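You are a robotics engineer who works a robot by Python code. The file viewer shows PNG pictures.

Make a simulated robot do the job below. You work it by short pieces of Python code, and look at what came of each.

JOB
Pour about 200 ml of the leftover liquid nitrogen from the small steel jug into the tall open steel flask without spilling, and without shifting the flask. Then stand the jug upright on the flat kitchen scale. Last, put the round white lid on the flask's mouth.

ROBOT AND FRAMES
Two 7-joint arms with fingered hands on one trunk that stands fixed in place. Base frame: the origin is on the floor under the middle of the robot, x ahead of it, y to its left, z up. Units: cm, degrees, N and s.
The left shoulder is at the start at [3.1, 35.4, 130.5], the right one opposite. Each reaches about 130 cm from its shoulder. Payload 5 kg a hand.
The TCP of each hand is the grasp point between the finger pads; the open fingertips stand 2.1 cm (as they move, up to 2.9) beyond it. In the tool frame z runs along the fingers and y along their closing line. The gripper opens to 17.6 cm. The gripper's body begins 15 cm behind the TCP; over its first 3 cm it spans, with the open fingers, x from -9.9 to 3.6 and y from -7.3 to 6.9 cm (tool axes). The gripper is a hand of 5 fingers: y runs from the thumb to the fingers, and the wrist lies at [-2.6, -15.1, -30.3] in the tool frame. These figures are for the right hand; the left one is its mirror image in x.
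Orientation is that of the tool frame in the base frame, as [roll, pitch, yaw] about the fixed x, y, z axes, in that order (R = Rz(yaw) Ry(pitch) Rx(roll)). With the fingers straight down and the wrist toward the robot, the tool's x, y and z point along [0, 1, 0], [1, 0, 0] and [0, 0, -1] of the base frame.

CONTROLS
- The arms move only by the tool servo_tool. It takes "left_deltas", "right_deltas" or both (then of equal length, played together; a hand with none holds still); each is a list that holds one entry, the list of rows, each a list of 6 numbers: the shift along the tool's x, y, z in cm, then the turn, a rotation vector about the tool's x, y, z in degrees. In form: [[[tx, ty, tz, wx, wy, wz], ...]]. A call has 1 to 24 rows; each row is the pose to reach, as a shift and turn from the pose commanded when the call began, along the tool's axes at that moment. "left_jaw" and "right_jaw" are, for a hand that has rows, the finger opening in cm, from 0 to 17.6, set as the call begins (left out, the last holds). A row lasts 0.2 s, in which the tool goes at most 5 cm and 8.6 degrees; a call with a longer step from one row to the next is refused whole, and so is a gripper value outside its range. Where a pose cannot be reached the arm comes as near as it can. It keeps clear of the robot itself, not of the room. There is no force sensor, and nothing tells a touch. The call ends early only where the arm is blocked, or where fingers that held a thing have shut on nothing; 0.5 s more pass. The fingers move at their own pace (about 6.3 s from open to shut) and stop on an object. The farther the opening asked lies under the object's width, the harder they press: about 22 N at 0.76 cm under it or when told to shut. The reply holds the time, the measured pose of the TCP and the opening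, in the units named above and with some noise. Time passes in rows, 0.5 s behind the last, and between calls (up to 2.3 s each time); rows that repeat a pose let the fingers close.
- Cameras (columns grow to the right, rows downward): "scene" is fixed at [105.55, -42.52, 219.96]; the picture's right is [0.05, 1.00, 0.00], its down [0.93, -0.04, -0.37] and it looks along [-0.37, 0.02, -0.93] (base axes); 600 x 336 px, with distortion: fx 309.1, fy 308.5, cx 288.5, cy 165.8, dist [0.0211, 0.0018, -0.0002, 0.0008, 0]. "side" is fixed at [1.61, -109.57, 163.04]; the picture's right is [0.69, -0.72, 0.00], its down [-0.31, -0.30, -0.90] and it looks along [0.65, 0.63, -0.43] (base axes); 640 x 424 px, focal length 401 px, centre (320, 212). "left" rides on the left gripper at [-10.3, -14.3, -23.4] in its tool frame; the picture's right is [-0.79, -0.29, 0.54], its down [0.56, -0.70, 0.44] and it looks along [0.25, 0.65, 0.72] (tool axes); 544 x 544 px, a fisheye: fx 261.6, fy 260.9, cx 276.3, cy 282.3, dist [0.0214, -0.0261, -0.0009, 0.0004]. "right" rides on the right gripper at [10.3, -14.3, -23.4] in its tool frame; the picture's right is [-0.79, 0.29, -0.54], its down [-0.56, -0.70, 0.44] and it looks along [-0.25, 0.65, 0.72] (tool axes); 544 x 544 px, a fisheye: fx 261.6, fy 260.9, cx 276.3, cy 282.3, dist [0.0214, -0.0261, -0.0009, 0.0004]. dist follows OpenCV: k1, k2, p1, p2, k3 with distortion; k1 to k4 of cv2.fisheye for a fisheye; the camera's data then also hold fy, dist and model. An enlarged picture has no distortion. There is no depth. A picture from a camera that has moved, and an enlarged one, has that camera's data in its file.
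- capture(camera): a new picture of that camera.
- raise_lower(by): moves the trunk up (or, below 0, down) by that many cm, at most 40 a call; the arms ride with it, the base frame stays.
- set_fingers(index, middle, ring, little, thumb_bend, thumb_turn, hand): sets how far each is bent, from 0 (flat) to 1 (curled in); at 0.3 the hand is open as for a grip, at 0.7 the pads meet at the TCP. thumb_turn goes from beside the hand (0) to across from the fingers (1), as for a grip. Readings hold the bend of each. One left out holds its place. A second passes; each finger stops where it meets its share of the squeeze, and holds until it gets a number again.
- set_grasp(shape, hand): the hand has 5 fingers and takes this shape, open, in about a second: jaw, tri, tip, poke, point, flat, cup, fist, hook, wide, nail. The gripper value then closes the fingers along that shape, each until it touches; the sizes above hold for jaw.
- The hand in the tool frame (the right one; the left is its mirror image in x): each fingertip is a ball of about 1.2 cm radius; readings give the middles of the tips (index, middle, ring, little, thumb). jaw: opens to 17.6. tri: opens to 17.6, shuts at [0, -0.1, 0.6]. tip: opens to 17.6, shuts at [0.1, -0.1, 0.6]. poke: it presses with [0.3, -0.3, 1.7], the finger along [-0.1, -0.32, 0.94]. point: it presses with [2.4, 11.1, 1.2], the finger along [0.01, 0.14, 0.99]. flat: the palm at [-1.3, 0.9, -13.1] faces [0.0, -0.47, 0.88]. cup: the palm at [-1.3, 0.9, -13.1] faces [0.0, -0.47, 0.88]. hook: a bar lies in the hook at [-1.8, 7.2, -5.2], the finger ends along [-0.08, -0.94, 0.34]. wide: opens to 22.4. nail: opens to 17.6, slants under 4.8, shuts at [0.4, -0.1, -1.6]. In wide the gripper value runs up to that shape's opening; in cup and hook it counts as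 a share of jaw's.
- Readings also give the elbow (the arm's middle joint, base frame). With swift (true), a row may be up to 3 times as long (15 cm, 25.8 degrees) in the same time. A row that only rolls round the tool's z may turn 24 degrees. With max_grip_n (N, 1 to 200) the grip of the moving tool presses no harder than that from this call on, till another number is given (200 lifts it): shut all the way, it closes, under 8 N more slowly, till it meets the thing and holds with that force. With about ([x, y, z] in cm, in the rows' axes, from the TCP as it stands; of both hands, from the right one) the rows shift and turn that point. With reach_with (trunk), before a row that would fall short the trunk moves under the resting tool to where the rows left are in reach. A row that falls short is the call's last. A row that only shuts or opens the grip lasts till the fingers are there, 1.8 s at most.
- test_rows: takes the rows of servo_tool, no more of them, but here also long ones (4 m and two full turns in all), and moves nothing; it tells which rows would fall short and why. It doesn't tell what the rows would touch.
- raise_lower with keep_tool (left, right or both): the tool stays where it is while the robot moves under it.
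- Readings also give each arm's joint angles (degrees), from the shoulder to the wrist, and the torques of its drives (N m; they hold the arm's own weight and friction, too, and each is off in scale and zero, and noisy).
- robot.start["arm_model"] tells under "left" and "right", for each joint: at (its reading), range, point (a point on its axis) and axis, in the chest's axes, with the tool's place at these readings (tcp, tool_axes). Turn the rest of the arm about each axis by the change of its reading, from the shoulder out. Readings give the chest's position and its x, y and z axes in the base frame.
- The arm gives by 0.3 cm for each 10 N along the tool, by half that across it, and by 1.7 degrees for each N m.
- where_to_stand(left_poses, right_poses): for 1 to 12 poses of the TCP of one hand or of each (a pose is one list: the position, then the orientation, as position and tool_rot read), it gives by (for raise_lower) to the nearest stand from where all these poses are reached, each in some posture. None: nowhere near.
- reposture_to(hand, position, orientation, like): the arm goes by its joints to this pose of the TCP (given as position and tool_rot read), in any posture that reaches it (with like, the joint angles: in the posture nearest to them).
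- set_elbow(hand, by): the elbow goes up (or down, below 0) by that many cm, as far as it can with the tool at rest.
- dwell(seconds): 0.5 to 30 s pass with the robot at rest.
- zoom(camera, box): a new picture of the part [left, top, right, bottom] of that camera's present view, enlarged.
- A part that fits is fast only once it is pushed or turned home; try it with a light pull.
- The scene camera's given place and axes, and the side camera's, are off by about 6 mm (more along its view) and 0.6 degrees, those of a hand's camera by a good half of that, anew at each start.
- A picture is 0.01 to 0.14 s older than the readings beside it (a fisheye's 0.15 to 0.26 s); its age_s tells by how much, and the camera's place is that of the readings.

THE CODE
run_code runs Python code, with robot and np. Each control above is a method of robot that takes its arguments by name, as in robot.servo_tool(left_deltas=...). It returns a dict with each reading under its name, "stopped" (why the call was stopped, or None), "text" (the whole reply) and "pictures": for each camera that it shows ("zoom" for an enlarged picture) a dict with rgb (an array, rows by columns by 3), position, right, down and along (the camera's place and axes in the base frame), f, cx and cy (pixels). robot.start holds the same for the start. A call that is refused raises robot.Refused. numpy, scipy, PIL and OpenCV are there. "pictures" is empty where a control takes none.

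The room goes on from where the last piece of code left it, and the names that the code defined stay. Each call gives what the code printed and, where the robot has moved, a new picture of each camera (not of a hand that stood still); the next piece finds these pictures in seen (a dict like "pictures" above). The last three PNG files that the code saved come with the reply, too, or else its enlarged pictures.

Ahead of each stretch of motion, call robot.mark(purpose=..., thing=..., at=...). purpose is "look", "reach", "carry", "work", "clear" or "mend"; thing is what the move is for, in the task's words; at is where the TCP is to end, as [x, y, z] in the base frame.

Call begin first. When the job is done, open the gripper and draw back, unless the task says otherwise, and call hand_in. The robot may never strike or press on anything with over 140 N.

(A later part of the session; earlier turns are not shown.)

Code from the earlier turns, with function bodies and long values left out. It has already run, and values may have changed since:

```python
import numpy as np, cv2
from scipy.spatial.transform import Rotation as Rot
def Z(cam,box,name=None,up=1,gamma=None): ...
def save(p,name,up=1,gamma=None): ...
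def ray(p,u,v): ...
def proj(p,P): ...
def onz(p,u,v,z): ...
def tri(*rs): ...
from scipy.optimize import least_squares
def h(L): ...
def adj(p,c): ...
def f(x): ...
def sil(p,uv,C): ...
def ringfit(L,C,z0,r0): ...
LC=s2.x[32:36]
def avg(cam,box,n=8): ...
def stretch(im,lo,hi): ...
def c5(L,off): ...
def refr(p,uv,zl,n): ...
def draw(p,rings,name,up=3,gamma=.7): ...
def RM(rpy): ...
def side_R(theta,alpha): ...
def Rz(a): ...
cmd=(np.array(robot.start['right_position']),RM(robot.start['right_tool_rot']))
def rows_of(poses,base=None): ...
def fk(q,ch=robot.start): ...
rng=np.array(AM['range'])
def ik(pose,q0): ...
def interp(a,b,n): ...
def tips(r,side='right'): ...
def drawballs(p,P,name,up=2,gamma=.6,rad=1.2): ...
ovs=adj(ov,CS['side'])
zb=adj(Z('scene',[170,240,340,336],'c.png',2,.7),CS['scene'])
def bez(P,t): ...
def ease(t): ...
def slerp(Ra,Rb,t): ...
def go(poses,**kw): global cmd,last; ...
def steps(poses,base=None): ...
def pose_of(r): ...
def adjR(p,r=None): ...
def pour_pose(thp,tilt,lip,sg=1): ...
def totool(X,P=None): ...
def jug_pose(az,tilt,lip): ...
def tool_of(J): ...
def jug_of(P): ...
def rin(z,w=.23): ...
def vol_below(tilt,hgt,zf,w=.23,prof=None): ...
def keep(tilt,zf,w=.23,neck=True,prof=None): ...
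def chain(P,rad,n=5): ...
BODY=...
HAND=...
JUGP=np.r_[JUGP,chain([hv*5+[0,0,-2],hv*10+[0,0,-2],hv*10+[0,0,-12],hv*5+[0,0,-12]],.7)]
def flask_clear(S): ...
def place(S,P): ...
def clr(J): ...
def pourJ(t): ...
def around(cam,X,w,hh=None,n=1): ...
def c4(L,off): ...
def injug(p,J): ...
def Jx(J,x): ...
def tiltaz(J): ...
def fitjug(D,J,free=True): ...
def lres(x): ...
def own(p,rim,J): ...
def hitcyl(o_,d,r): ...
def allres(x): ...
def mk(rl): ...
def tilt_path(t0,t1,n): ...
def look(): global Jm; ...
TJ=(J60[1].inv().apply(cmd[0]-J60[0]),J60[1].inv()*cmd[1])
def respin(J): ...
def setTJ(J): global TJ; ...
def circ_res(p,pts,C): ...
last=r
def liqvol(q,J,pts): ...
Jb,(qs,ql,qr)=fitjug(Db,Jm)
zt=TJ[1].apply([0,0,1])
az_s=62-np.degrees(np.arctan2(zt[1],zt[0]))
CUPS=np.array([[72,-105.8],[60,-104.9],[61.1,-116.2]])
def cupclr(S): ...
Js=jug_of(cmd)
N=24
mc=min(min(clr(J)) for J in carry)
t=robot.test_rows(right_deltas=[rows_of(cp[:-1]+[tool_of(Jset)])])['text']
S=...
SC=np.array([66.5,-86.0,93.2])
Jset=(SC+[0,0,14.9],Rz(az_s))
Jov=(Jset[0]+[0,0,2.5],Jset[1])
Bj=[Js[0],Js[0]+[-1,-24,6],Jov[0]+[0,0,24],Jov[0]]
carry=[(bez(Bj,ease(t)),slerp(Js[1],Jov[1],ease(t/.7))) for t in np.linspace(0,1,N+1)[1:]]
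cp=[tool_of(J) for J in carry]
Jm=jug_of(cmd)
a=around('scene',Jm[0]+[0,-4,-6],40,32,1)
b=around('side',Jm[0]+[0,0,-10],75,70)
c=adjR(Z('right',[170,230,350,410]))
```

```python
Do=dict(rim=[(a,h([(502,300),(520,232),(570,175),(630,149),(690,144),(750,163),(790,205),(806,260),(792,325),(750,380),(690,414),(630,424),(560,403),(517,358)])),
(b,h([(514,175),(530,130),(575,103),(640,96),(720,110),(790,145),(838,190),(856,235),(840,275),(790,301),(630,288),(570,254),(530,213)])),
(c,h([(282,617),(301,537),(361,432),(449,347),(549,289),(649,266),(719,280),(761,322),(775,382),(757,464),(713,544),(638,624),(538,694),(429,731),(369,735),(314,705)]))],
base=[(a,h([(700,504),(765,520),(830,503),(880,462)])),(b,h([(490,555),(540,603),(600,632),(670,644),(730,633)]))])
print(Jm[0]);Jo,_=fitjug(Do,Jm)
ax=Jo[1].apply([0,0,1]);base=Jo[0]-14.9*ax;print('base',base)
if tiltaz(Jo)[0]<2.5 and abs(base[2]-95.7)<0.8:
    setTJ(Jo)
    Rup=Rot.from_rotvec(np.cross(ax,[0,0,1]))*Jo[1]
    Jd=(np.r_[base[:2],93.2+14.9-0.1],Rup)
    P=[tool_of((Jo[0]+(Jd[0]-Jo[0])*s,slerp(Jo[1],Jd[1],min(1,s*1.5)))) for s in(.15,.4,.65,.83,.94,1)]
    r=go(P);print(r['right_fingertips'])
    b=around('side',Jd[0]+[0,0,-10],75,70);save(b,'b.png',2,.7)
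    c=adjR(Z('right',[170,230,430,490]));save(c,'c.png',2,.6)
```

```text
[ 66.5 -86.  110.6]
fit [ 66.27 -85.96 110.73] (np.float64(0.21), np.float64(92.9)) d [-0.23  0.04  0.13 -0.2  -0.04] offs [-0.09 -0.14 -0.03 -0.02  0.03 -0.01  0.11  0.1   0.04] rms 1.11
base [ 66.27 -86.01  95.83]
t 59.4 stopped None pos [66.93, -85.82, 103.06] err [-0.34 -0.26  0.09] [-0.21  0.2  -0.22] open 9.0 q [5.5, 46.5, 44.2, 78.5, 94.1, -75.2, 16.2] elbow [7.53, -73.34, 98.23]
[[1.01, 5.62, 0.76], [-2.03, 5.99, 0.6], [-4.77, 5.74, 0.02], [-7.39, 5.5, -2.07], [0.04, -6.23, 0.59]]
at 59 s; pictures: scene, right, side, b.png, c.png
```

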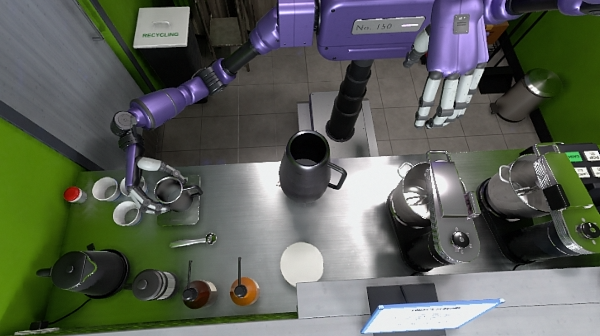

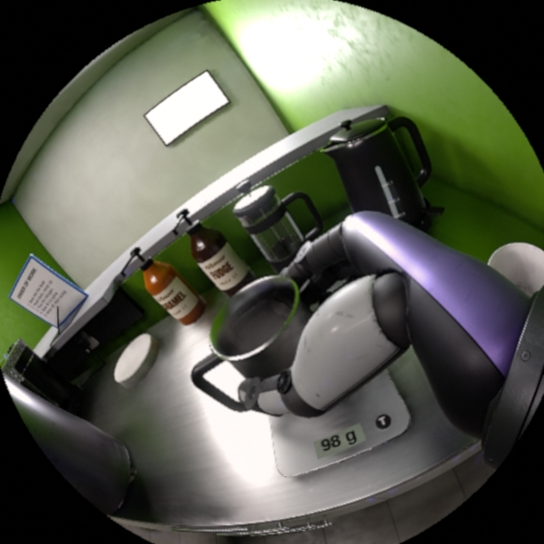

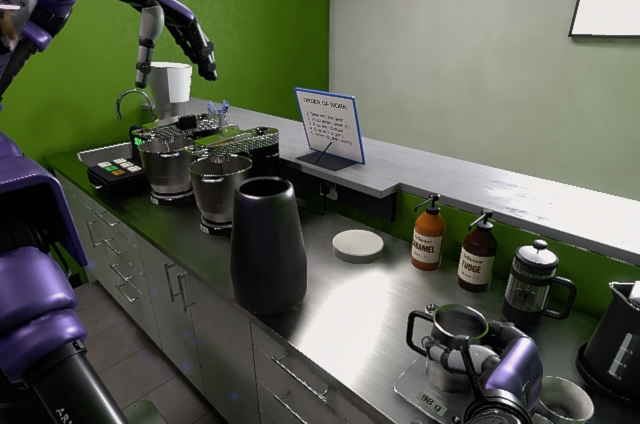

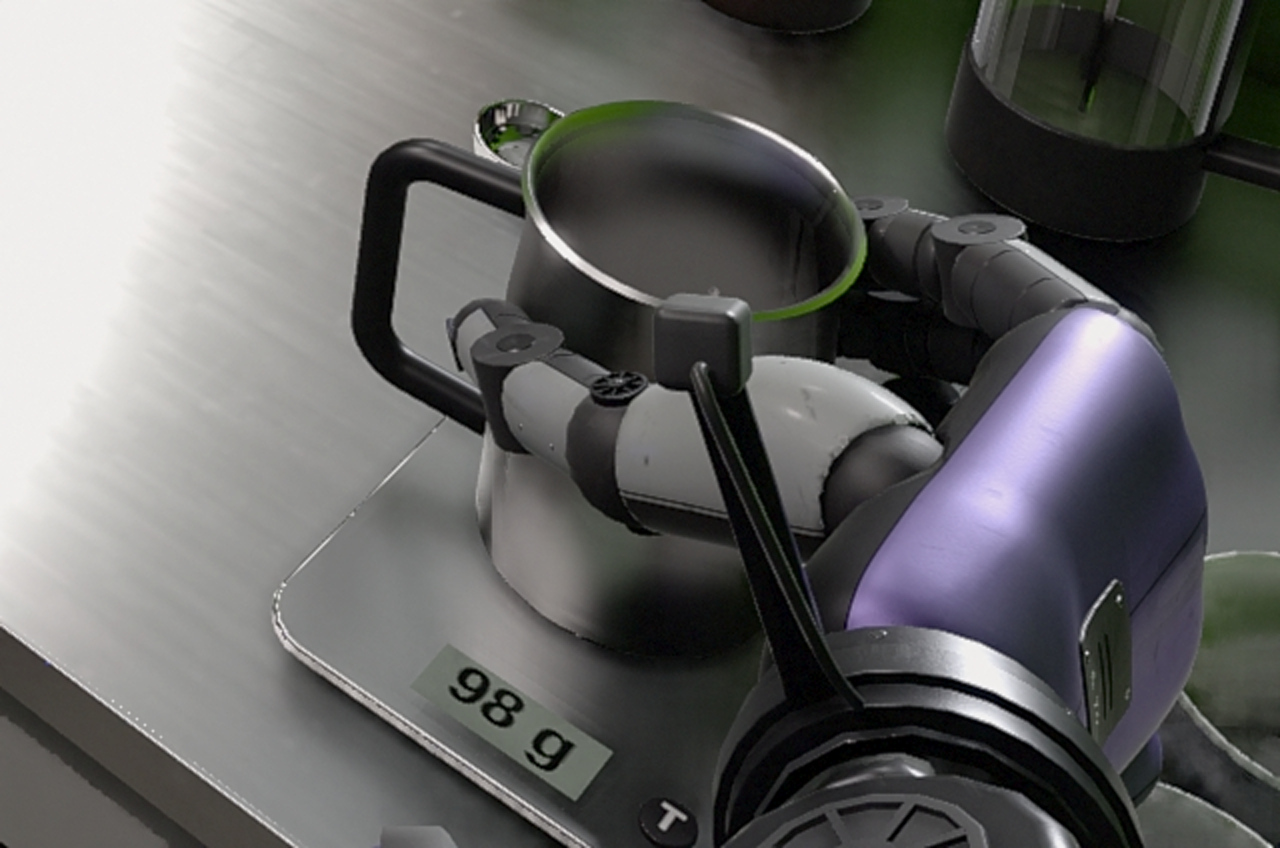

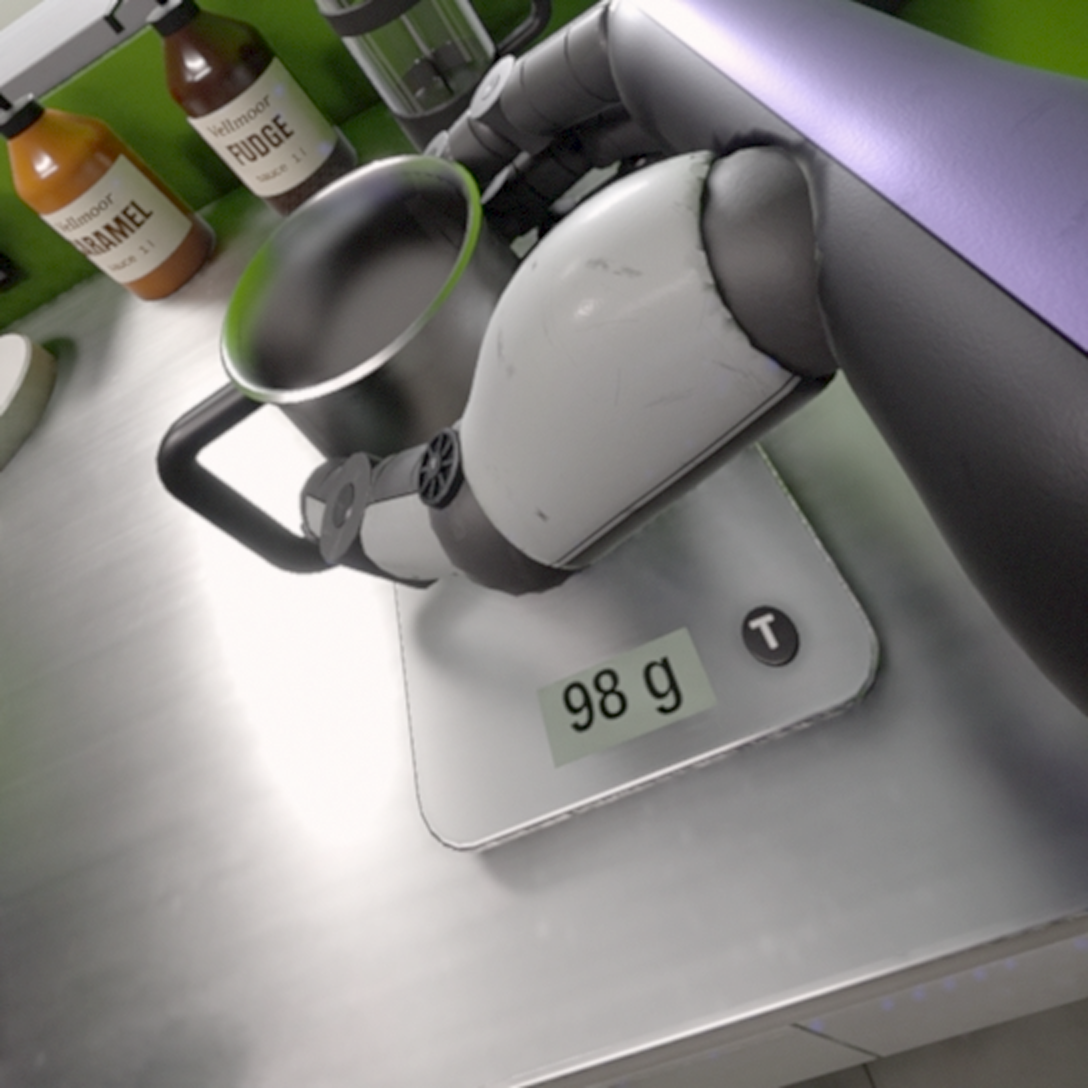

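```python
print('spout tip',tri(ray(ovs,*h((634,222))),ray(zb,*h((493,123)))))
print('pump top',tri(ray(ovs,*h((688,188))),ray(zb,*h((491,352)))))
print('fudge spout tip',tri(ray(ovs,*h((790,276))),ray(zb,*h((151,143)))))
print('shelf back corner',tri(ray(ovs,*h((586,152))),ray(zb,*h((899,542)))))
def lid_R(psi,lean,pitch=0):
    y=np.array([np.cos(np.radians(psi)),np.sin(np.radians(psi)),0]);z=np.array([0,0,-1.])
    return Rot.from_matrix(np.c_[np.cross(y,z),y,z])*Rot.from_euler('y',-lean,degrees=True)*Rot.from_euler('x',pitch,degrees=True)
def wide(op):
    k=(op-17.6)/2
    return np.concatenate([chain([[1.1,10+k,.6],[1.6,9.9+.75*k,-2.4],[1.9,8.8+.5*k,-6.9],[2.3,5.2,-13.8]],[1.3,1.7,1.8,1.7]),
 chain([[-1.9,10+k,.7],[-1.8,11.1+.7*k,-2.3],[-1.7,11+.4*k,-7.3],[-1.5,6,-13.5]],[1.3,1.7,1.8,1.7]),
 chain([[-4.8,10.1+k,0],[-4.8,10.6+.7*k,-3],[-4.9,10+.45*k,-7.7],[-5,5,-13.8]],[1.3,1.7,1.8,1.7]),
 chain([[-7.5,9.8+k,-3.2],[-7.6,9+.75*k,-5.6],[-7.9,7.6+.5*k,-9.3],[-8.4,3.5,-14.5]],[1.3,1.7,1.8,1.7]),
 chain([[0,-10.1-k,.4],[.5,-10-.7*k,-3.8],[1.2,-8.8-.4*k,-9.6],[1.5,-6,-18]],[1.4,2,2,2.7]),BODY])
def boxd(S,lo,hi): return (np.linalg.norm(np.maximum(np.maximum(np.array(lo)-S[:,:3],S[:,:3]-np.array(hi)),0),axis=1)-S[:,3]).min()
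def cyld(S,c,r,z1): return (np.hypot(np.maximum(np.linalg.norm(S[:,:2]-c,axis=1)-r,0),np.maximum(S[:,2]-z1,0))-S[:,3]).min()
def env(S): return dict(shelf=round(min(boxd(S,[102.2,-40,109.4],[130,100,112.4]),boxd(S,[111,-200,80],[140,100,112.4])),1),
   bottle=round(min(cyld(S,[103.5,-58.5],5.2,110),boxd(S,[92,-60.5,108],[106,-56.5,118]),cyld(S,[103.5,-76],5.2,110),boxd(S,[92,-78,108],[106,-74,118])),1),flask=round(flask_clear(S),1))
def lid_pose(psi,lean,z=94.1):
    R=lid_R(psi,lean);m=R.apply([-0.4,0,0.55]);return np.r_[LC[:2]-m[:2],z],R
for psi in(-30,-15,0,15,30,45,60,75,90):
    for lean in(0,10,20):
        P=lid_pose(psi,lean);print(psi,lean,{k:float(v) for k,v in env(place(wide(21),P)).items()},'wrist',(P[0]+P[1].apply([-2.6,-15.1,-30.3])).round(0))
t=robot.test_rows(right_deltas=[rows_of([(cmd[0]+[0,0,15],cmd[1]),lid_pose(75,20,115),lid_pose(75,20)])]);print({k:v for k,v in t.items() if k!='pictures'})
QS=np.array([[14.9,55.4,42.6,94.0,98.8,-99.7,23.0],[7.0,37.7,44.8,86.3,99.9,-95.1,12.4],[8.5,40.0,45.0,90.4,101.1,-95.2,18.9],[25.9,79.3,20.0,131.6,115.8,-80.3,99.2],[0.2,118.0,21.4,115.2,148.2,-72.3,83.4],[-21.7,125.4,35.6,100.2,156.7,-89.1,89.4],[3.8,96.3,34.8,127.5,124.2,-69.5,93.3],[5.5,46.5,44.2,78.5,94.1,-75.2,16.2]])
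def jac(q):
    p,R,_=fk(q);return np.array([np.r_[fk(q+d)[0]-p,(fk(q+d)[1]*R.inv()).as_rotvec(degrees=True)] for d in np.eye(7)*.01]).T/.01
for q in QS:
    n=np.linalg.svd(jac(q))[2][-1];n*=np.sign(fk(q+n)[2][3][2]-fk(q)[2][3][2]);u=(q-rng.mean(1))/(rng[:,1]-rng[:,0])*2
    print(n,round(n@u,2),round(n@(q-rng.mean(1)),1))
```

```text
spout tip (array([ 93.7 , -57.95, 115.16]), [np.float64(0.05183775071622613), np.float64(0.051837750716240506)])
pump top (array([103.71, -57.97, 115.62]), [np.float64(0.10280950472420294), np.float64(0.10280950472421058)])
fudge spout tip (array([ 93.7 , -73.95, 115.04]), [np.float64(0.04621522445302255), np.float64(0.046215224453007846)])
shelf back corner (array([112.54, -39.99, 112.12]), [np.float64(0.017433691236487393), np.float64(0.01743369123650804)])
-30 0 {'shelf': 0.0, 'bottle': 3.4, 'flask': 6.6} wrist [ 81. -31. 124.]
-30 10 {'shelf': -0.1, 'bottle': 4.0, 'flask': 10.1} wrist [ 84. -27. 124.]
-30 20 {'shelf': -0.2, 'bottle': 4.8, 'flask': 13.4} wrist [ 86. -22. 123.]
-15 0 {'shelf': 0.1, 'bottle': 5.1, 'flask': 5.6} wrist [ 80. -35. 124.]
-15 10 {'shelf': 0.1, 'bottle': 6.1, 'flask': 7.2} wrist [ 81. -30. 124.]
-15 20 {'shelf': 0.1, 'bottle': 7.0, 'flask': 9.7} wrist [ 83. -25. 123.]
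0 0 {'shelf': 0.4, 'bottle': 7.1, 'flask': 6.4} wrist [ 80. -39. 124.]
0 10 {'shelf': 0.2, 'bottle': 8.8, 'flask': 5.6} wrist [ 80. -34. 124.]
0 20 {'shelf': -0.1, 'bottle': 10.0, 'flask': 6.1} wrist [ 80. -28. 123.]
15 0 {'shelf': -0.3, 'bottle': 8.2, 'flask': 8.2} wrist [ 81. -43. 124.]
15 10 {'shelf': -1.0, 'bottle': 10.8, 'flask': 5.8} wrist [ 80. -38. 124.]
15 20 {'shelf': -0.4, 'bottle': 13.1, 'flask': 3.8} wrist [ 78. -33. 123.]
30 0 {'shelf': -0.6, 'bottle': 7.4, 'flask': 6.9} wrist [ 83. -46. 124.]
30 10 {'shelf': -1.7, 'bottle': 11.0, 'flask': 4.7} wrist [ 81. -42. 124.]
30 20 {'shelf': -0.5, 'bottle': 14.7, 'flask': 3.3} wrist [ 78. -37. 123.]
45 0 {'shelf': -1.2, 'bottle': 4.2, 'flask': 7.9} wrist [ 86. -49. 124.]
45 10 {'shelf': -1.9, 'bottle': 8.8, 'flask': 4.2} wrist [ 82. -45. 124.]
45 20 {'shelf': -0.3, 'bottle': 12.6, 'flask': 1.0} wrist [ 79. -42. 123.]
60 0 {'shelf': -2.4, 'bottle': 1.7, 'flask': 10.9} wrist [ 90. -51. 124.]
60 10 {'shelf': -1.8, 'bottle': 5.4, 'flask': 6.6} wrist [ 85. -48. 124.]
60 20 {'shelf': 0.2, 'bottle': 9.5, 'flask': 2.7} wrist [ 80. -46. 123.]
75 0 {'shelf': -2.4, 'bottle': 0.8, 'flask': 15.0} wrist [ 93. -52. 124.]
75 10 {'shelf': -1.2, 'bottle': 2.5, 'flask': 11.0} wrist [ 88. -51. 124.]
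75 20 {'shelf': 1.1, 'bottle': 5.6, 'flask': 7.4} wrist [ 83. -49. 123.]
90 0 {'shelf': -2.4, 'bottle': 0.8, 'flask': 19.5} wrist [ 97. -52. 124.]
90 10 {'shelf': -0.1, 'bottle': 0.8, 'flask': 16.1} wrist [ 92. -52. 124.]
90 20 {'shelf': 2.5, 'bottle': 1.9, 'flask': 13.2} wrist [ 87. -52. 123.]
{'stopped': None, 'text': 'every row is in reach\nright fingertips at the last pose, as now bent (base frame): [[95.1, -31.3, 93.1], [98.0, -31.8, 94.1], [100.3, -32.6, 95.7], [101.9, -33.2, 98.6], [93.0, -43.0, 93.5]]', 'every row is in reach': '', 'right fingertips at the last pose, as now bent (base frame)': [[95.1, -31.3, 93.1], [98.0, -31.8, 94.1], [100.3, -32.6, 95.7], [101.9, -33.2, 98.6], [93.0, -43.0, 93.5]]}
[-0.6   0.37 -0.01  0.    0.45  0.54 -0.08] -0.05 8.6
[-0.45  0.36 -0.3   0.    0.53  0.54 -0.09] -0.15 -0.9
[-0.48  0.37 -0.25  0.    0.51  0.55 -0.11] -0.15 -1.6
[-0.68  0.35  0.47  0.    0.17  0.36 -0.18] 0.06 7.2
[ 0.33  0.4  -0.6  -0.    0.38  0.24 -0.41] 0.02 -3.0
[ 0.39  0.32 -0.68  0.    0.33  0.17 -0.39] -0.19 -31.0
[ 0.66  0.1  -0.73 -0.    0.08  0.11 -0.08] -0.45 -58.5
[-0.47  0.33 -0.26  0.    0.59  0.5  -0.04] 0.05 22.0
at 59 s; pictures: scene, side
```

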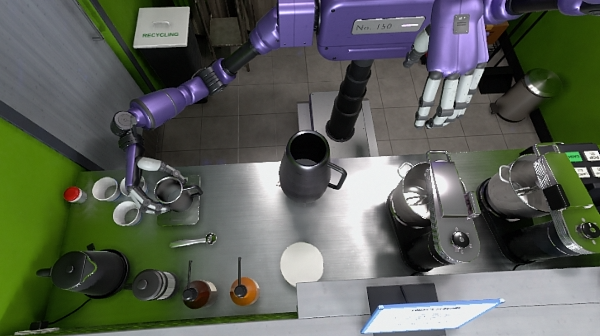

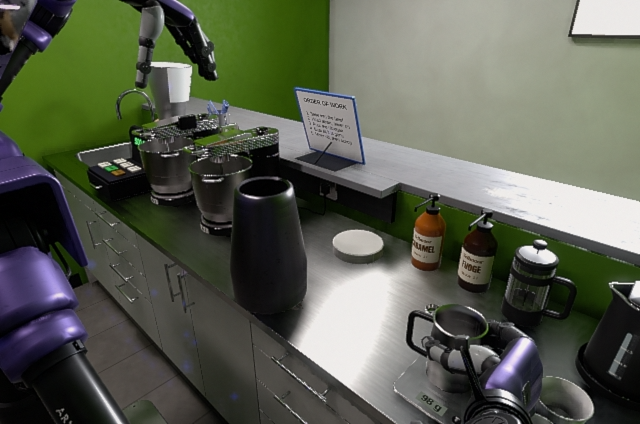

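```python
def ikc(pose,q0,w=0.0):
    def r(q):
        p,R,_=fk(q);return np.r_[p-(pose[0]-[2,0,-.5]),(R*pose[1].inv()).as_rotvec(degrees=True),(q-q0)*w,(q-rng.mean(1))/(rng[:,1]-rng[:,0])*1.0]
    s=least_squares(r,np.clip(q0,rng[:,0]+.1,rng[:,1]-.1),bounds=(rng[:,0],rng[:,1]));return s.x,np.abs(s.fun[:6]).max()
def arm_spheres(q,ch=robot.start):
    pts=fk(q,ch)[2]+[2,0,-.5];return np.r_[chain([pts[3],pts[4],pts[4]*.5+pts[5]*.5,pts[5]],[9,6.5,7.5,7],8),chain([pts[1],pts[3]],[8,7],8)]
for psi,lean in((82,21),(90,22)):
    PL=lid_pose(psi,lean,94.0);print(psi,env(place(wide(22.4),PL)))
    for w in(0,0.003,0.01):
        q=np.array(last['right_joint angles']);a_=cmd
        for wp in [(cmd[0]+[-3,-5,18],cmd[1]),(np.array([76,-52,116.]),PL[1]),(PL[0]+[-7,0,10],PL[1]),PL]:
            for ps in interp(a_,wp,4): q,e=ikc(ps,q,w)
            a_=wp;print('  ',w,q.round(0),round(e,2),'elbow',fk(q)[2][3].round(0),'arm-flask',round(flask_clear(arm_spheres(q)),1))
    for sgn in(1,-1):
        qq=q.copy();nprev=None
        for i in range(41):
            n=np.linalg.svd(jac(qq))[2][-1];n*=np.sign(n@nprev) if nprev is not None else sgn*np.sign(fk(qq+n)[2][3][2]-fk(qq)[2][3][2]);nprev=n;qq=qq+2*n
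            if i%10==0: print('     swivel',qq.round(0),fk(qq)[2][3].round(0),round(flask_clear(arm_spheres(qq)),1))
```

```text
82 {'shelf': np.float64(1.9), 'bottle': np.float64(4.1), 'flask': np.float64(9.7)}
   0 [ 15.  57.  48.  76.  93. -87.  26.] 0.0 elbow [ 11. -79. 106.] arm-flask 38.6
   0 [ 63.  61. -30.  97.  99. -87. -59.] 0.0 elbow [ 27. -78. 121.] arm-flask 24.9
   0 [ 65.  46. -44.  89.  86. -76. -57.] 0.0 elbow [ 37. -70. 116.] arm-flask 9.8
   0 [ 62.  38. -44.  75.  83. -72. -67.] 0.0 elbow [ 40. -64. 112.] arm-flask 9.2
   0.003 [ 14.  57.  48.  76.  94. -86.  26.] 0.0 elbow [ 10. -79. 107.] arm-flask 38.8
   0.003 [ 61.  60. -27.  97.  97. -89. -59.] 0.0 elbow [ 27. -78. 119.] arm-flask 24.7
   0.003 [ 65.  46. -44.  89.  86. -76. -57.] 0.0 elbow [ 37. -69. 116.] arm-flask 9.8
   0.003 [ 62.  38. -44.  75.  83. -72. -67.] 0.0 elbow [ 40. -65. 112.] arm-flask 9.2
   0.01 [ 10.  59.  47.  76.  97. -83.  26.] 0.0 elbow [  9. -80. 107.] arm-flask 39.1
   0.01 [ 56.  53. -15.  97.  91. -97. -58.] 0.0 elbow [ 30. -75. 115.] arm-flask 23.3
   0.01 [ 61.  42. -36.  89.  82. -81. -57.] 0.0 elbow [ 37. -67. 113.] arm-flask 9.2
   0.01 [ 61.  38. -42.  75.  81. -73. -67.] 0.0 elbow [ 40. -64. 112.] arm-flask 9.0
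     swivel [ 62.  38. -43.  75.  82. -72. -67.] [ 40. -64. 112.] 9.2
     swivel [ 69.  43. -57.  75.  91. -65. -67.] [ 39. -67. 117.] 10.3
     swivel [ 77.  45. -72.  75. 100. -58. -68.] [ 40. -69. 121.] 11.2
     swivel [ 85.  47. -86.  75. 109. -52. -69.] [ 40. -69. 126.] 11.7
     swivel [  93.   46. -100.   75.  119.  -46.  -73.] [ 40. -69. 130.] 12.0
     swivel [ 61.  37. -41.  75.  81. -74. -68.] [ 40. -64. 111.] 8.9
     swivel [ 56.  31. -27.  75.  71. -82. -70.] [ 40. -60. 107.] 7.0
     swivel [ 52.  24. -15.  75.  61. -89. -73.] [ 41. -55. 103.] 4.2
     swivel [ 51.  16.  -3.  75.  50. -97. -78.] [ 42. -49. 101.] -0.1
     swivel [  51.    8.    8.   75.   38. -103.  -84.] [ 43. -43. 101.] -5.1
90 {'shelf': np.float64(2.9), 'bottle': np.float64(2.3), 'flask': np.float64(12.7)}
   0 [ 15.  57.  48.  76.  93. -87.  26.] 0.0 elbow [ 11. -79. 106.] arm-flask 38.6
   0 [ 63.  60. -30.  93. 102. -90. -68.] 0.0 elbow [ 28. -78. 120.] arm-flask 25.6
   0 [ 65.  45. -43.  86.  91. -79. -67.] 0.0 elbow [ 37. -69. 116.] arm-flask 11.0
   0 [ 62.  37. -42.  71.  86. -76. -78.] 0.0 elbow [ 40. -63. 112.] arm-flask 10.0
   0.003 [ 14.  57.  48.  76.  94. -86.  26.] 0.0 elbow [ 10. -79. 107.] arm-flask 38.8
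   0.003 [ 62.  58. -26.  93. 101. -92. -67.] 0.0 elbow [ 28. -77. 119.] arm-flask 25.3
   0.003 [ 65.  45. -42.  86.  90. -79. -67.] 0.0 elbow [ 37. -69. 116.] arm-flask 11.0
   0.003 [ 63.  37. -42.  71.  86. -76. -78.] 0.0 elbow [ 40. -63. 112.] arm-flask 10.1
   0.01 [ 10.  59.  47.  76.  97. -83.  26.] 0.0 elbow [  9. -80. 107.] arm-flask 39.1
   0.01 [  57.   51.  -15.   93.   93. -101.  -66.] 0.0 elbow [ 31. -74. 115.] arm-flask 23.7
   0.01 [ 61.  41. -35.  86.  86. -84. -67.] 0.0 elbow [ 38. -67. 113.] arm-flask 10.3
   0.01 [ 62.  36. -40.  71.  85. -77. -78.] 0.0 elbow [ 40. -63. 112.] arm-flask 9.9
     swivel [ 62.  37. -42.  71.  86. -76. -78.] [ 40. -63. 112.] 10.1
     swivel [ 69.  41. -56.  71.  96. -69. -78.] [ 40. -66. 117.] 11.4
     swivel [ 76.  44. -70.  71. 105. -62. -79.] [ 40. -68. 121.] 12.2
     swivel [ 84.  46. -84.  71. 115. -56. -82.] [ 40. -69. 125.] 12.8
     swivel [ 92.  45. -98.  71. 125. -51. -85.] [ 41. -68. 130.] 13.1
     swivel [ 61.  36. -39.  71.  84. -77. -78.] [ 40. -63. 111.] 9.7
     swivel [ 57.  30. -26.  71.  74. -85. -79.] [ 41. -59. 107.] 7.6
     swivel [ 54.  23. -13.  71.  63. -93. -82.] [ 42. -54. 104.] 4.5
     swivel [  53.   15.   -1.   71.   52. -100.  -87.] [ 43. -48. 102.] -0.4
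     swivel [  53.    7.   10.   71.   39. -106.  -93.] [ 44. -43. 102.] -5.2
at 59 s; pictures: none, as the robot has not moved
```

```python
PL=lid_pose(85,21,94.0);print(PL[0],env(place(wide(22.4),PL)))
JS=jug_of(cmd);JPTS=place(JUGP,JS)
def jugclr(S): return (np.linalg.norm(S[:,None,:3]-JPTS[None,:,:3],axis=2)-S[:,3:4]-JPTS[None,:,3]).min()
M=np.array([82,-44,110.]);P0=cmd
fw2=np.array([np.cos(np.radians(62)),np.sin(np.radians(62)),0])
B=[P0[0],P0[0]-7*fw2+[0,0,24],[72,-68,125],M]
N=24
pp=[(bez(B,ease(t)),slerp(P0[1],PL[1],ease((t-.17)/.83))) for t in np.linspace(0,1,N+1)[1:]]
print(steps(pp))
for P in pp:
    S=place(wide(13.8),P);print(P[0],round(jugclr(S),1),round(cupclr(S),1),{k:float(v) for k,v in env(S).items()})
t=robot.test_rows(right_deltas=[rows_of(pp)])['text'];print(t)
robot.mark(purpose='clear',thing='small steel jug',at=list(map(float,pp[9][0])))
r=go([cmd],right_jaw=13.8)
b=around('side',Jd[0]+[0,0,-10],75,70);save(b,'b.png',2,.7)
```

```text
[ 94.61 -36.82  94.  ] {'shelf': np.float64(2.2), 'bottle': np.float64(3.3), 'flask': np.float64(10.9)}
(np.float64(4.070992934419204), np.float64(9.999574451332544))
[ 67.22 -85.65 103.33] 0.9 1.3 {'shelf': 34.8, 'bottle': 19.2, 'flask': 36.0}
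[ 67.09 -85.89 104.36] 0.9 2.1 {'shelf': 34.9, 'bottle': 19.3, 'flask': 36.4}
[ 66.91 -86.19 105.92] 0.9 3.2 {'shelf': 35.1, 'bottle': 19.5, 'flask': 36.8}
[ 66.72 -86.45 107.88] 1.0 4.7 {'shelf': 35.3, 'bottle': 19.7, 'flask': 37.3}
[ 66.58 -86.55 110.08] 1.7 6.7 {'shelf': 35.4, 'bottle': 19.8, 'flask': 37.8}
[ 66.52 -86.37 112.37] 2.5 9.1 {'shelf': 35.2, 'bottle': 19.6, 'flask': 38.1}
[ 66.59 -85.83 114.59] 3.5 12.0 {'shelf': 34.9, 'bottle': 18.9, 'flask': 38.3}
[ 66.83 -84.85 116.63] 5.4 15.0 {'shelf': 34.5, 'bottle': 17.9, 'flask': 38.0}
[ 67.25 -83.38 118.36] 7.5 18.3 {'shelf': 34.2, 'bottle': 16.8, 'flask': 37.5}
[ 67.86 -81.41 119.72] 8.5 21.7 {'shelf': 33.6, 'bottle': 15.6, 'flask': 36.5}
[ 68.67 -78.97 120.64] 9.1 25.3 {'shelf': 32.9, 'bottle': 13.9, 'flask': 35.2}
[ 69.65 -76.1  121.11] 9.5 28.7 {'shelf': 32.0, 'bottle': 12.3, 'flask': 33.6}
[ 70.79 -72.87 121.12] 9.5 30.2 {'shelf': 30.9, 'bottle': 11.2, 'flask': 31.0}
[ 72.05 -69.39 120.71] 9.5 31.9 {'shelf': 29.7, 'bottle': 10.2, 'flask': 27.2}
[ 73.4  -65.76 119.92] 10.2 33.9 {'shelf': 28.4, 'bottle': 9.7, 'flask': 23.5}
[ 74.78 -62.1  118.81] 11.7 36.0 {'shelf': 27.1, 'bottle': 7.7, 'flask': 20.1}
[ 76.16 -58.51 117.49] 13.9 38.0 {'shelf': 23.0, 'bottle': 6.6, 'flask': 16.8}
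[ 77.49 -55.12 116.03] 16.4 40.1 {'shelf': 19.5, 'bottle': 6.4, 'flask': 14.1}
[ 78.72 -52.02 114.54] 18.8 42.3 {'shelf': 16.8, 'bottle': 8.7, 'flask': 11.8}
[ 79.81 -49.32 113.11] 21.1 44.4 {'shelf': 15.1, 'bottle': 11.6, 'flask': 10.0}
[ 80.72 -47.09 111.86] 23.2 46.3 {'shelf': 13.8, 'bottle': 11.3, 'flask': 8.3}
[ 81.41 -45.42 110.87] 24.9 47.7 {'shelf': 13.2, 'bottle': 10.5, 'flask': 7.3}
[ 81.85 -44.36 110.23] 26.0 48.7 {'shelf': 12.9, 'bottle': 10.1, 'flask': 6.7}
[ 82. -44. 110.] 26.3 49.0 {'shelf': 12.8, 'bottle': 10.0, 'flask': 6.5}
every row is in reach
right fingertips at the last pose, as now bent (base frame): [[81.5, -38.5, 108.9], [84.4, -38.5, 110.1], [86.8, -38.9, 111.7], [88.4, -39.2, 114.6], [81.4, -50.4, 109.4]]
t 60.8 stopped None pos [66.98, -85.88, 102.98] err [-0.29 -0.32  0.01] [-0.19  0.24 -0.13] open 13.99 q [5.5, 46.5, 44.1, 78.5, 94.0, -75.1, 16.2] elbow [7.27, -73.61, 98.29]
at 61 s; pictures: scene, right, side, b.png
```

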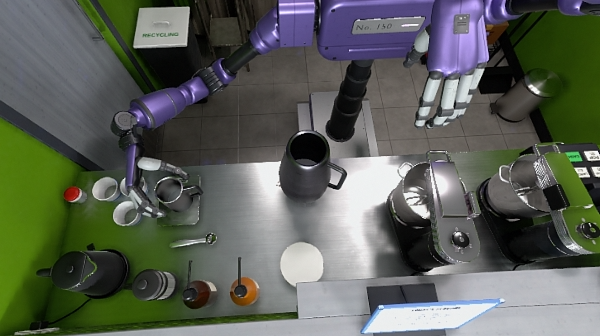

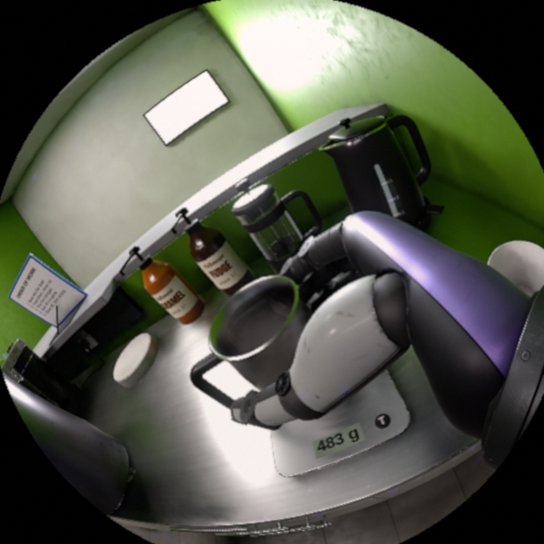

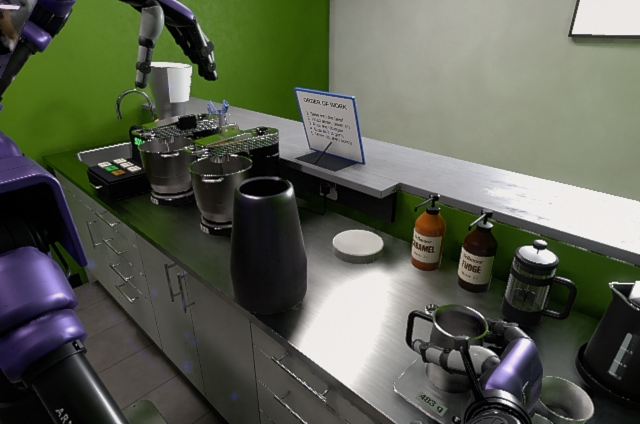

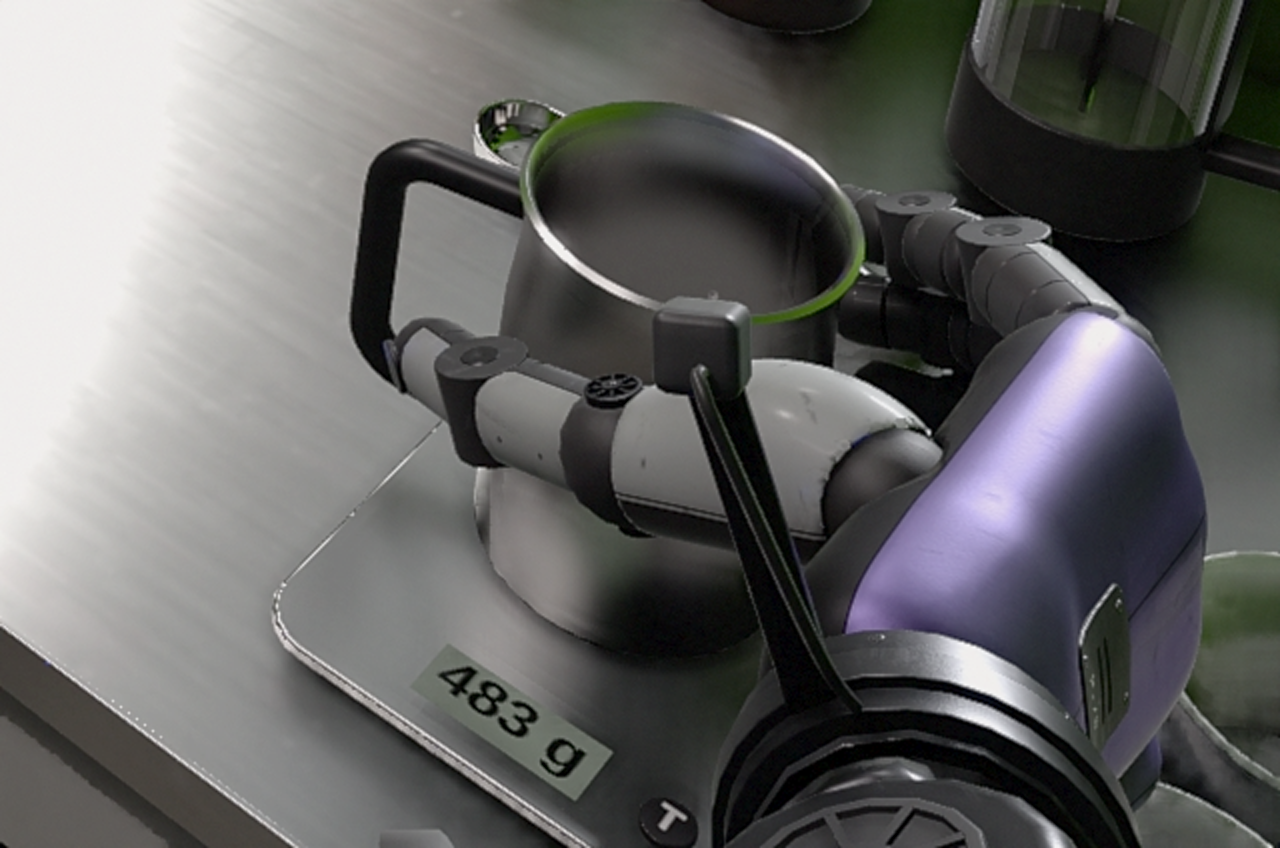

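```python
N=31
M=np.array([84,-43,109.])
B=[P0[0],P0[0]-7*fw2+[0,0,24],[72,-66,125],M]
pp=[(bez(B,ease(t)),slerp(P0[1],PL[1],ease((t-.17)/.83))) for t in np.linspace(0,1,N+1)[1:]]
print(steps(pp),min(min(env(place(wide(17.6),P)).values()) for P in pp))
r=go(pp[:10])
if not r['stopped']:
    robot.mark(purpose='reach',thing='round white lid',at=list(map(float,PL[0])))
    r=go(pp[10:],right_jaw=17.6)
    print('arm-flask',flask_clear(arm_spheres(np.array(r['right_joint angles']),r)),r['chest position'])
    r=robot.set_grasp(shape='wide',hand='right');last=r;print(r['right_opening'],r['right_fingertips'],r['right_position'])
    lr=around('right',LC[:3],70,70);save(lr,'a.png',2,1.0)
```

```text
(np.float64(3.2625103396451878), np.float64(7.754531331701801)) 5.5
t 63.4 stopped None pos [66.51, -84.99, 116.1] err [-0.27 -0.13 -0.01] [-0.07  0.29  0.23] open 14.0 q [12.5, 55.3, 41.9, 78.1, 98.2, -81.9, 13.9] elbow [10.78, -78.18, 105.14]
t 68.0 stopped None pos [83.8, -43.19, 109.03] err [-0.2  -0.19  0.03] [-0.08  0.11 -0.24] open 16.73 q [57.7, 41.2, -20.8, 90.2, 81.0, -93.9, -62.0] elbow [36.37, -67.4, 111.47]
arm-flask 13.882158535894924 [3.05, 0.01, 130.69]
22.31 [[1.15, 12.32, -1.07], [-2.12, 12.13, -0.87], [-4.78, 12.31, -1.56], [-7.48, 11.94, -4.9], [-0.12, -12.56, -1.12]] [83.83, -43.05, 109.14]
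at 69 s; pictures: scene, right, side, a.png
```

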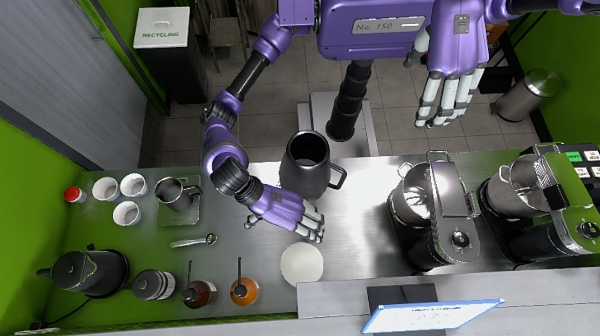

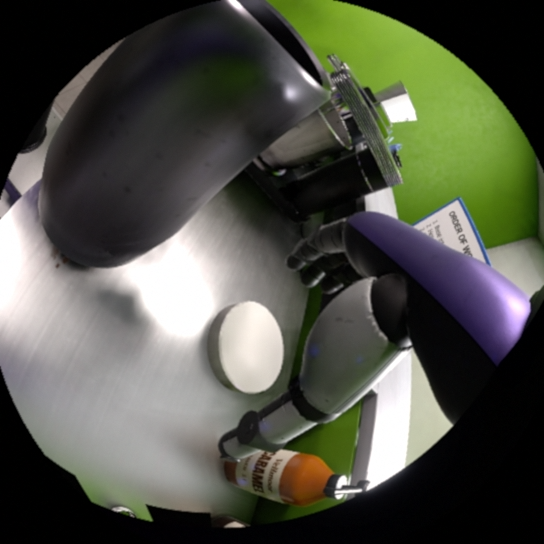

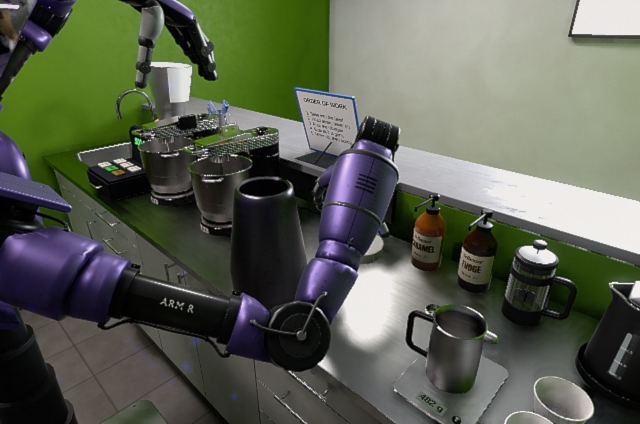

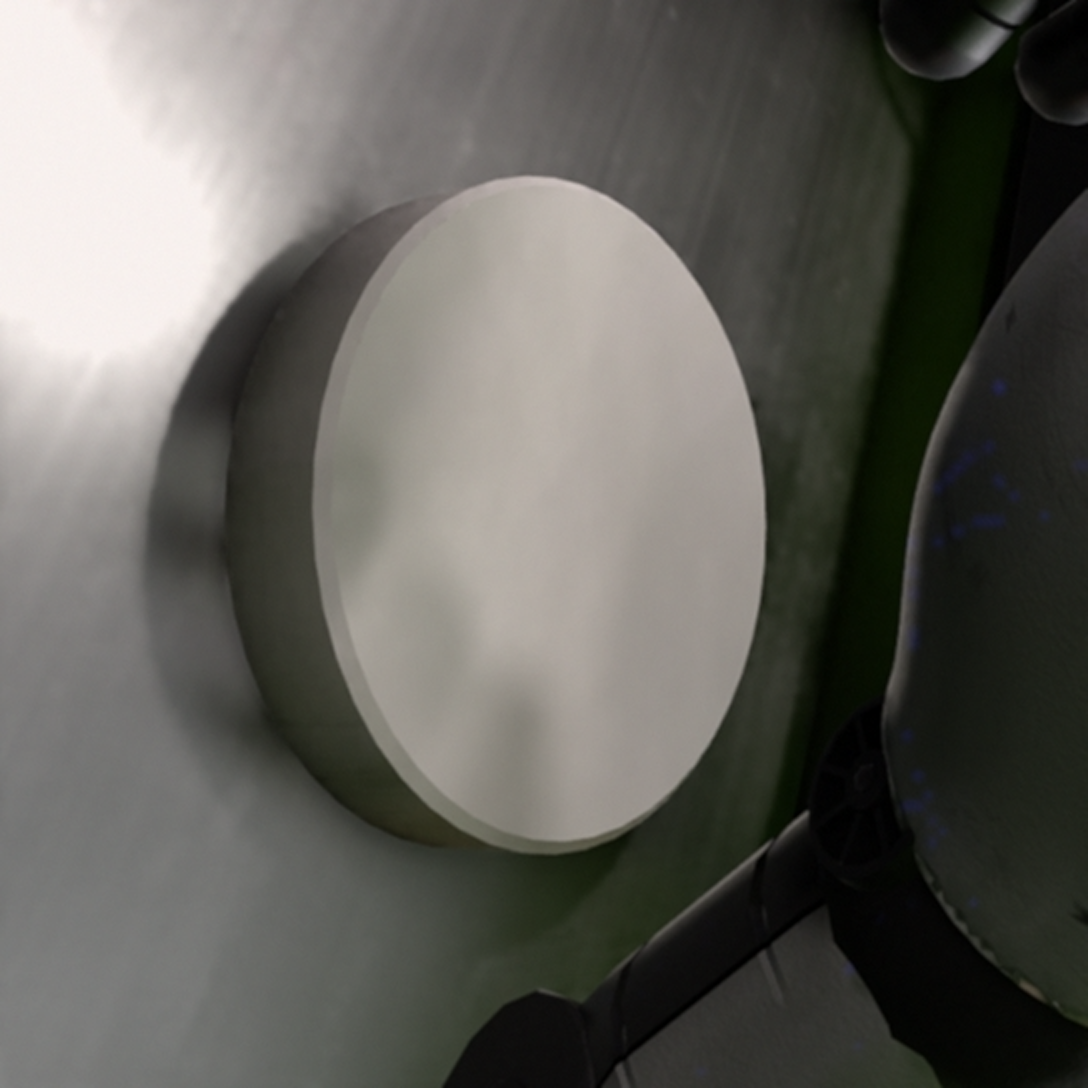

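```python
def lidfit(p,ch,top,low=None):
    f=lambda C:np.concatenate([circ_res(p,h(ch),np.r_[C[:2],C[2]-.28,8.56]),circ_res(p,h(top),np.r_[C,8.27])]+([circ_res(p,h(low),np.r_[C[:2],C[2]-3.5,8.54])] if low else []))
    s=least_squares(f,LC[:3]);print('lid',s.x,np.sqrt(np.mean(s.fun**2)));return s.x
L2=lidfit(lr,[(312,500),(325,375),(370,275),(440,204),(530,175),(325,630),(370,740),(440,818),(540,855)],[(335,490),(765,520),(750,400),(700,290),(740,690),(690,775),(560,842),(385,725)],[(225,520),(245,385),(310,262),(245,650),(310,770),(400,838)])
Lc=(L2+LC[:3])/2;print(Lc)
if np.linalg.norm(L2-LC[:3])<1.0:
    PL=(PL[0]+(Lc-LC[:3])+[0.15,0.1,0],PL[1])
    B=[cmd[0],cmd[0]+[3,5,-3],PL[0]+[-4,0.35,6],PL[0]]
    pp=[(bez(B,ease(t)),PL[1]) for t in np.linspace(0,1,13)[1:]]
    mc=min(min(env(place(wide(21),P)).values()) for P in pp);print(steps(pp),mc)
    t=robot.test_rows(right_deltas=[rows_of(pp)])['text']
    if 'every row' in t and mc>1.5:
        r=go(pp,right_jaw=19.8);print(r['right_fingertips'],tips(r),r['right_joint torques'])
        print('arm-flask',flask_clear(arm_spheres(np.array(r['right_joint angles']),r)))
        a=around('scene',LC[:3]+[0,0,3],60,45);save(a,'a.png',2,.8)
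        lr2=adjR(Z('right',[170,210,420,460]));save(lr2,'b.png',2,.7)
```

```text
lid [ 95.22 -37.03  94.98] 1.1387456893695638
[ 95.2  -36.95  94.92]
(np.float64(2.502539174879038), np.float64(8.92050521726052e-15)) 2.1
t 72.3 stopped None pos [94.56, -37.02, 93.9] err [-0.22 -0.22 -0.16] [-0.17  0.22 -0.17] open 19.71 q [57.2, 30.6, -27.6, 72.4, 72.6, -82.5, -73.4] elbow [40.69, -59.13, 108.2]
[[1.05, 11.16, -0.18], [-1.96, 11.11, -0.07], [-4.83, 11.31, -0.67], [-7.43, 10.89, -4.01], [0.0, -11.38, -0.23]] [[ 94.52 -25.81  93.66]
 [ 97.36 -26.12  94.63]
 [ 99.84 -26.13  96.2 ]
 [101.04 -26.65 100.25]
 [ 93.45 -48.35  94.15]] [77.84, 12.59, 24.0, 19.14, 4.4, 4.05, 0.44]
arm-flask 7.508456081793135
at 72 s; pictures: scene, right, side, a.png, b.png
```

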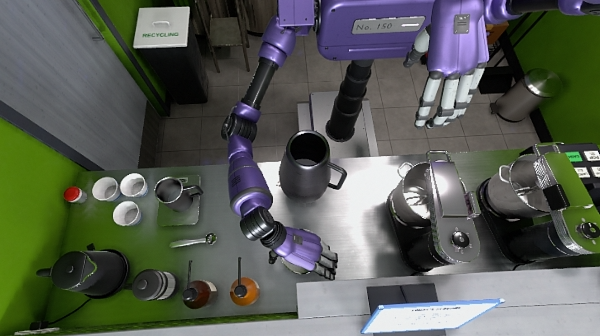

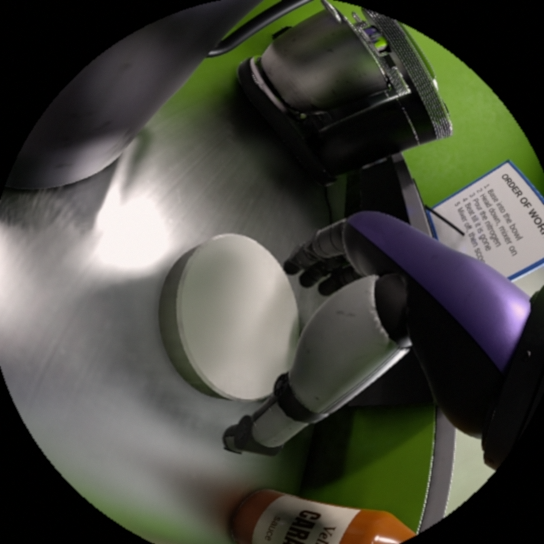

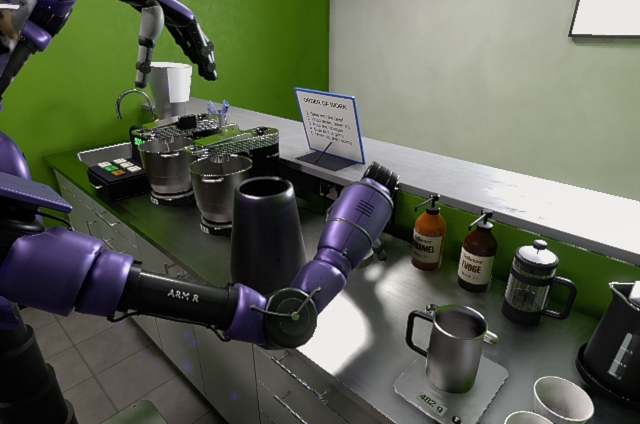

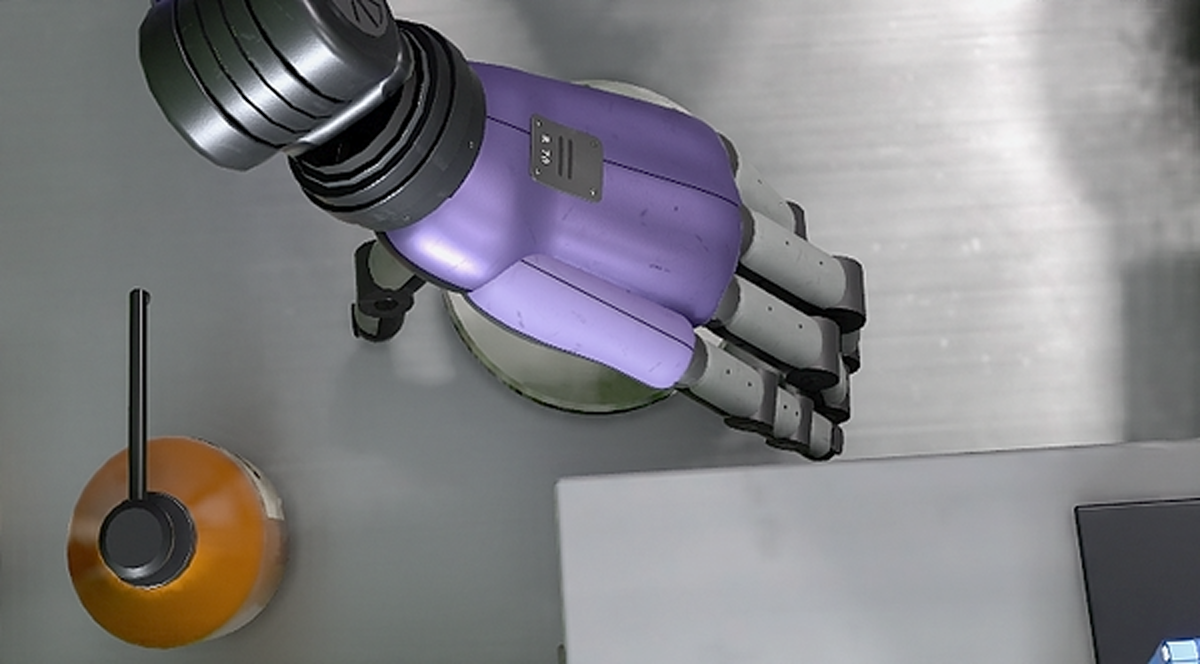

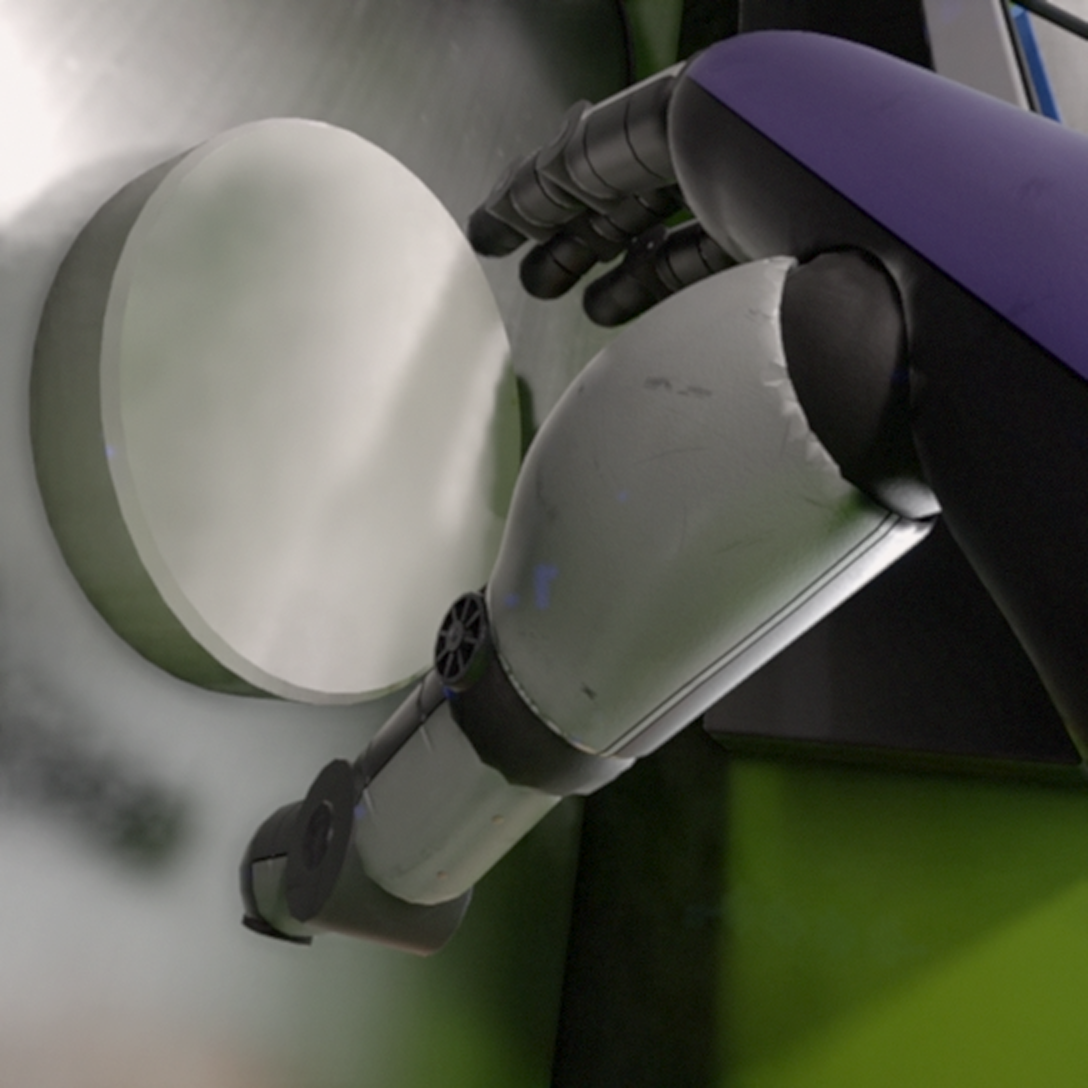

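```python
ch0=[(101,370),(115,265),(160,182),(220,136),(295,118),(115,490),(160,592),(220,662),(290,699),(340,705)]
top0=[(121,370),(400,163),(460,232),(500,312),(521,420),(340,694),(180,590)]
low0=[(30,400),(50,295),(105,203),(50,520),(110,625),(190,683)]
L3=lidfit(lr2,ch0,top0,low0)
if np.linalg.norm(L3-Lc)<0.7:
    r=go([cmd,cmd,cmd],right_jaw=15.4);print(r['right_fingertips'],tips(r),r['right_joint torques'])
    lr3=adjR(Z('right',[170,210,420,460]));save(lr3,'b.png',2,.7);lr3_read=last
```

```text
lid [ 90.09 -36.69  94.7 ] 0.6186835166668352
at 72 s; pictures: none, as the robot has not moved
```

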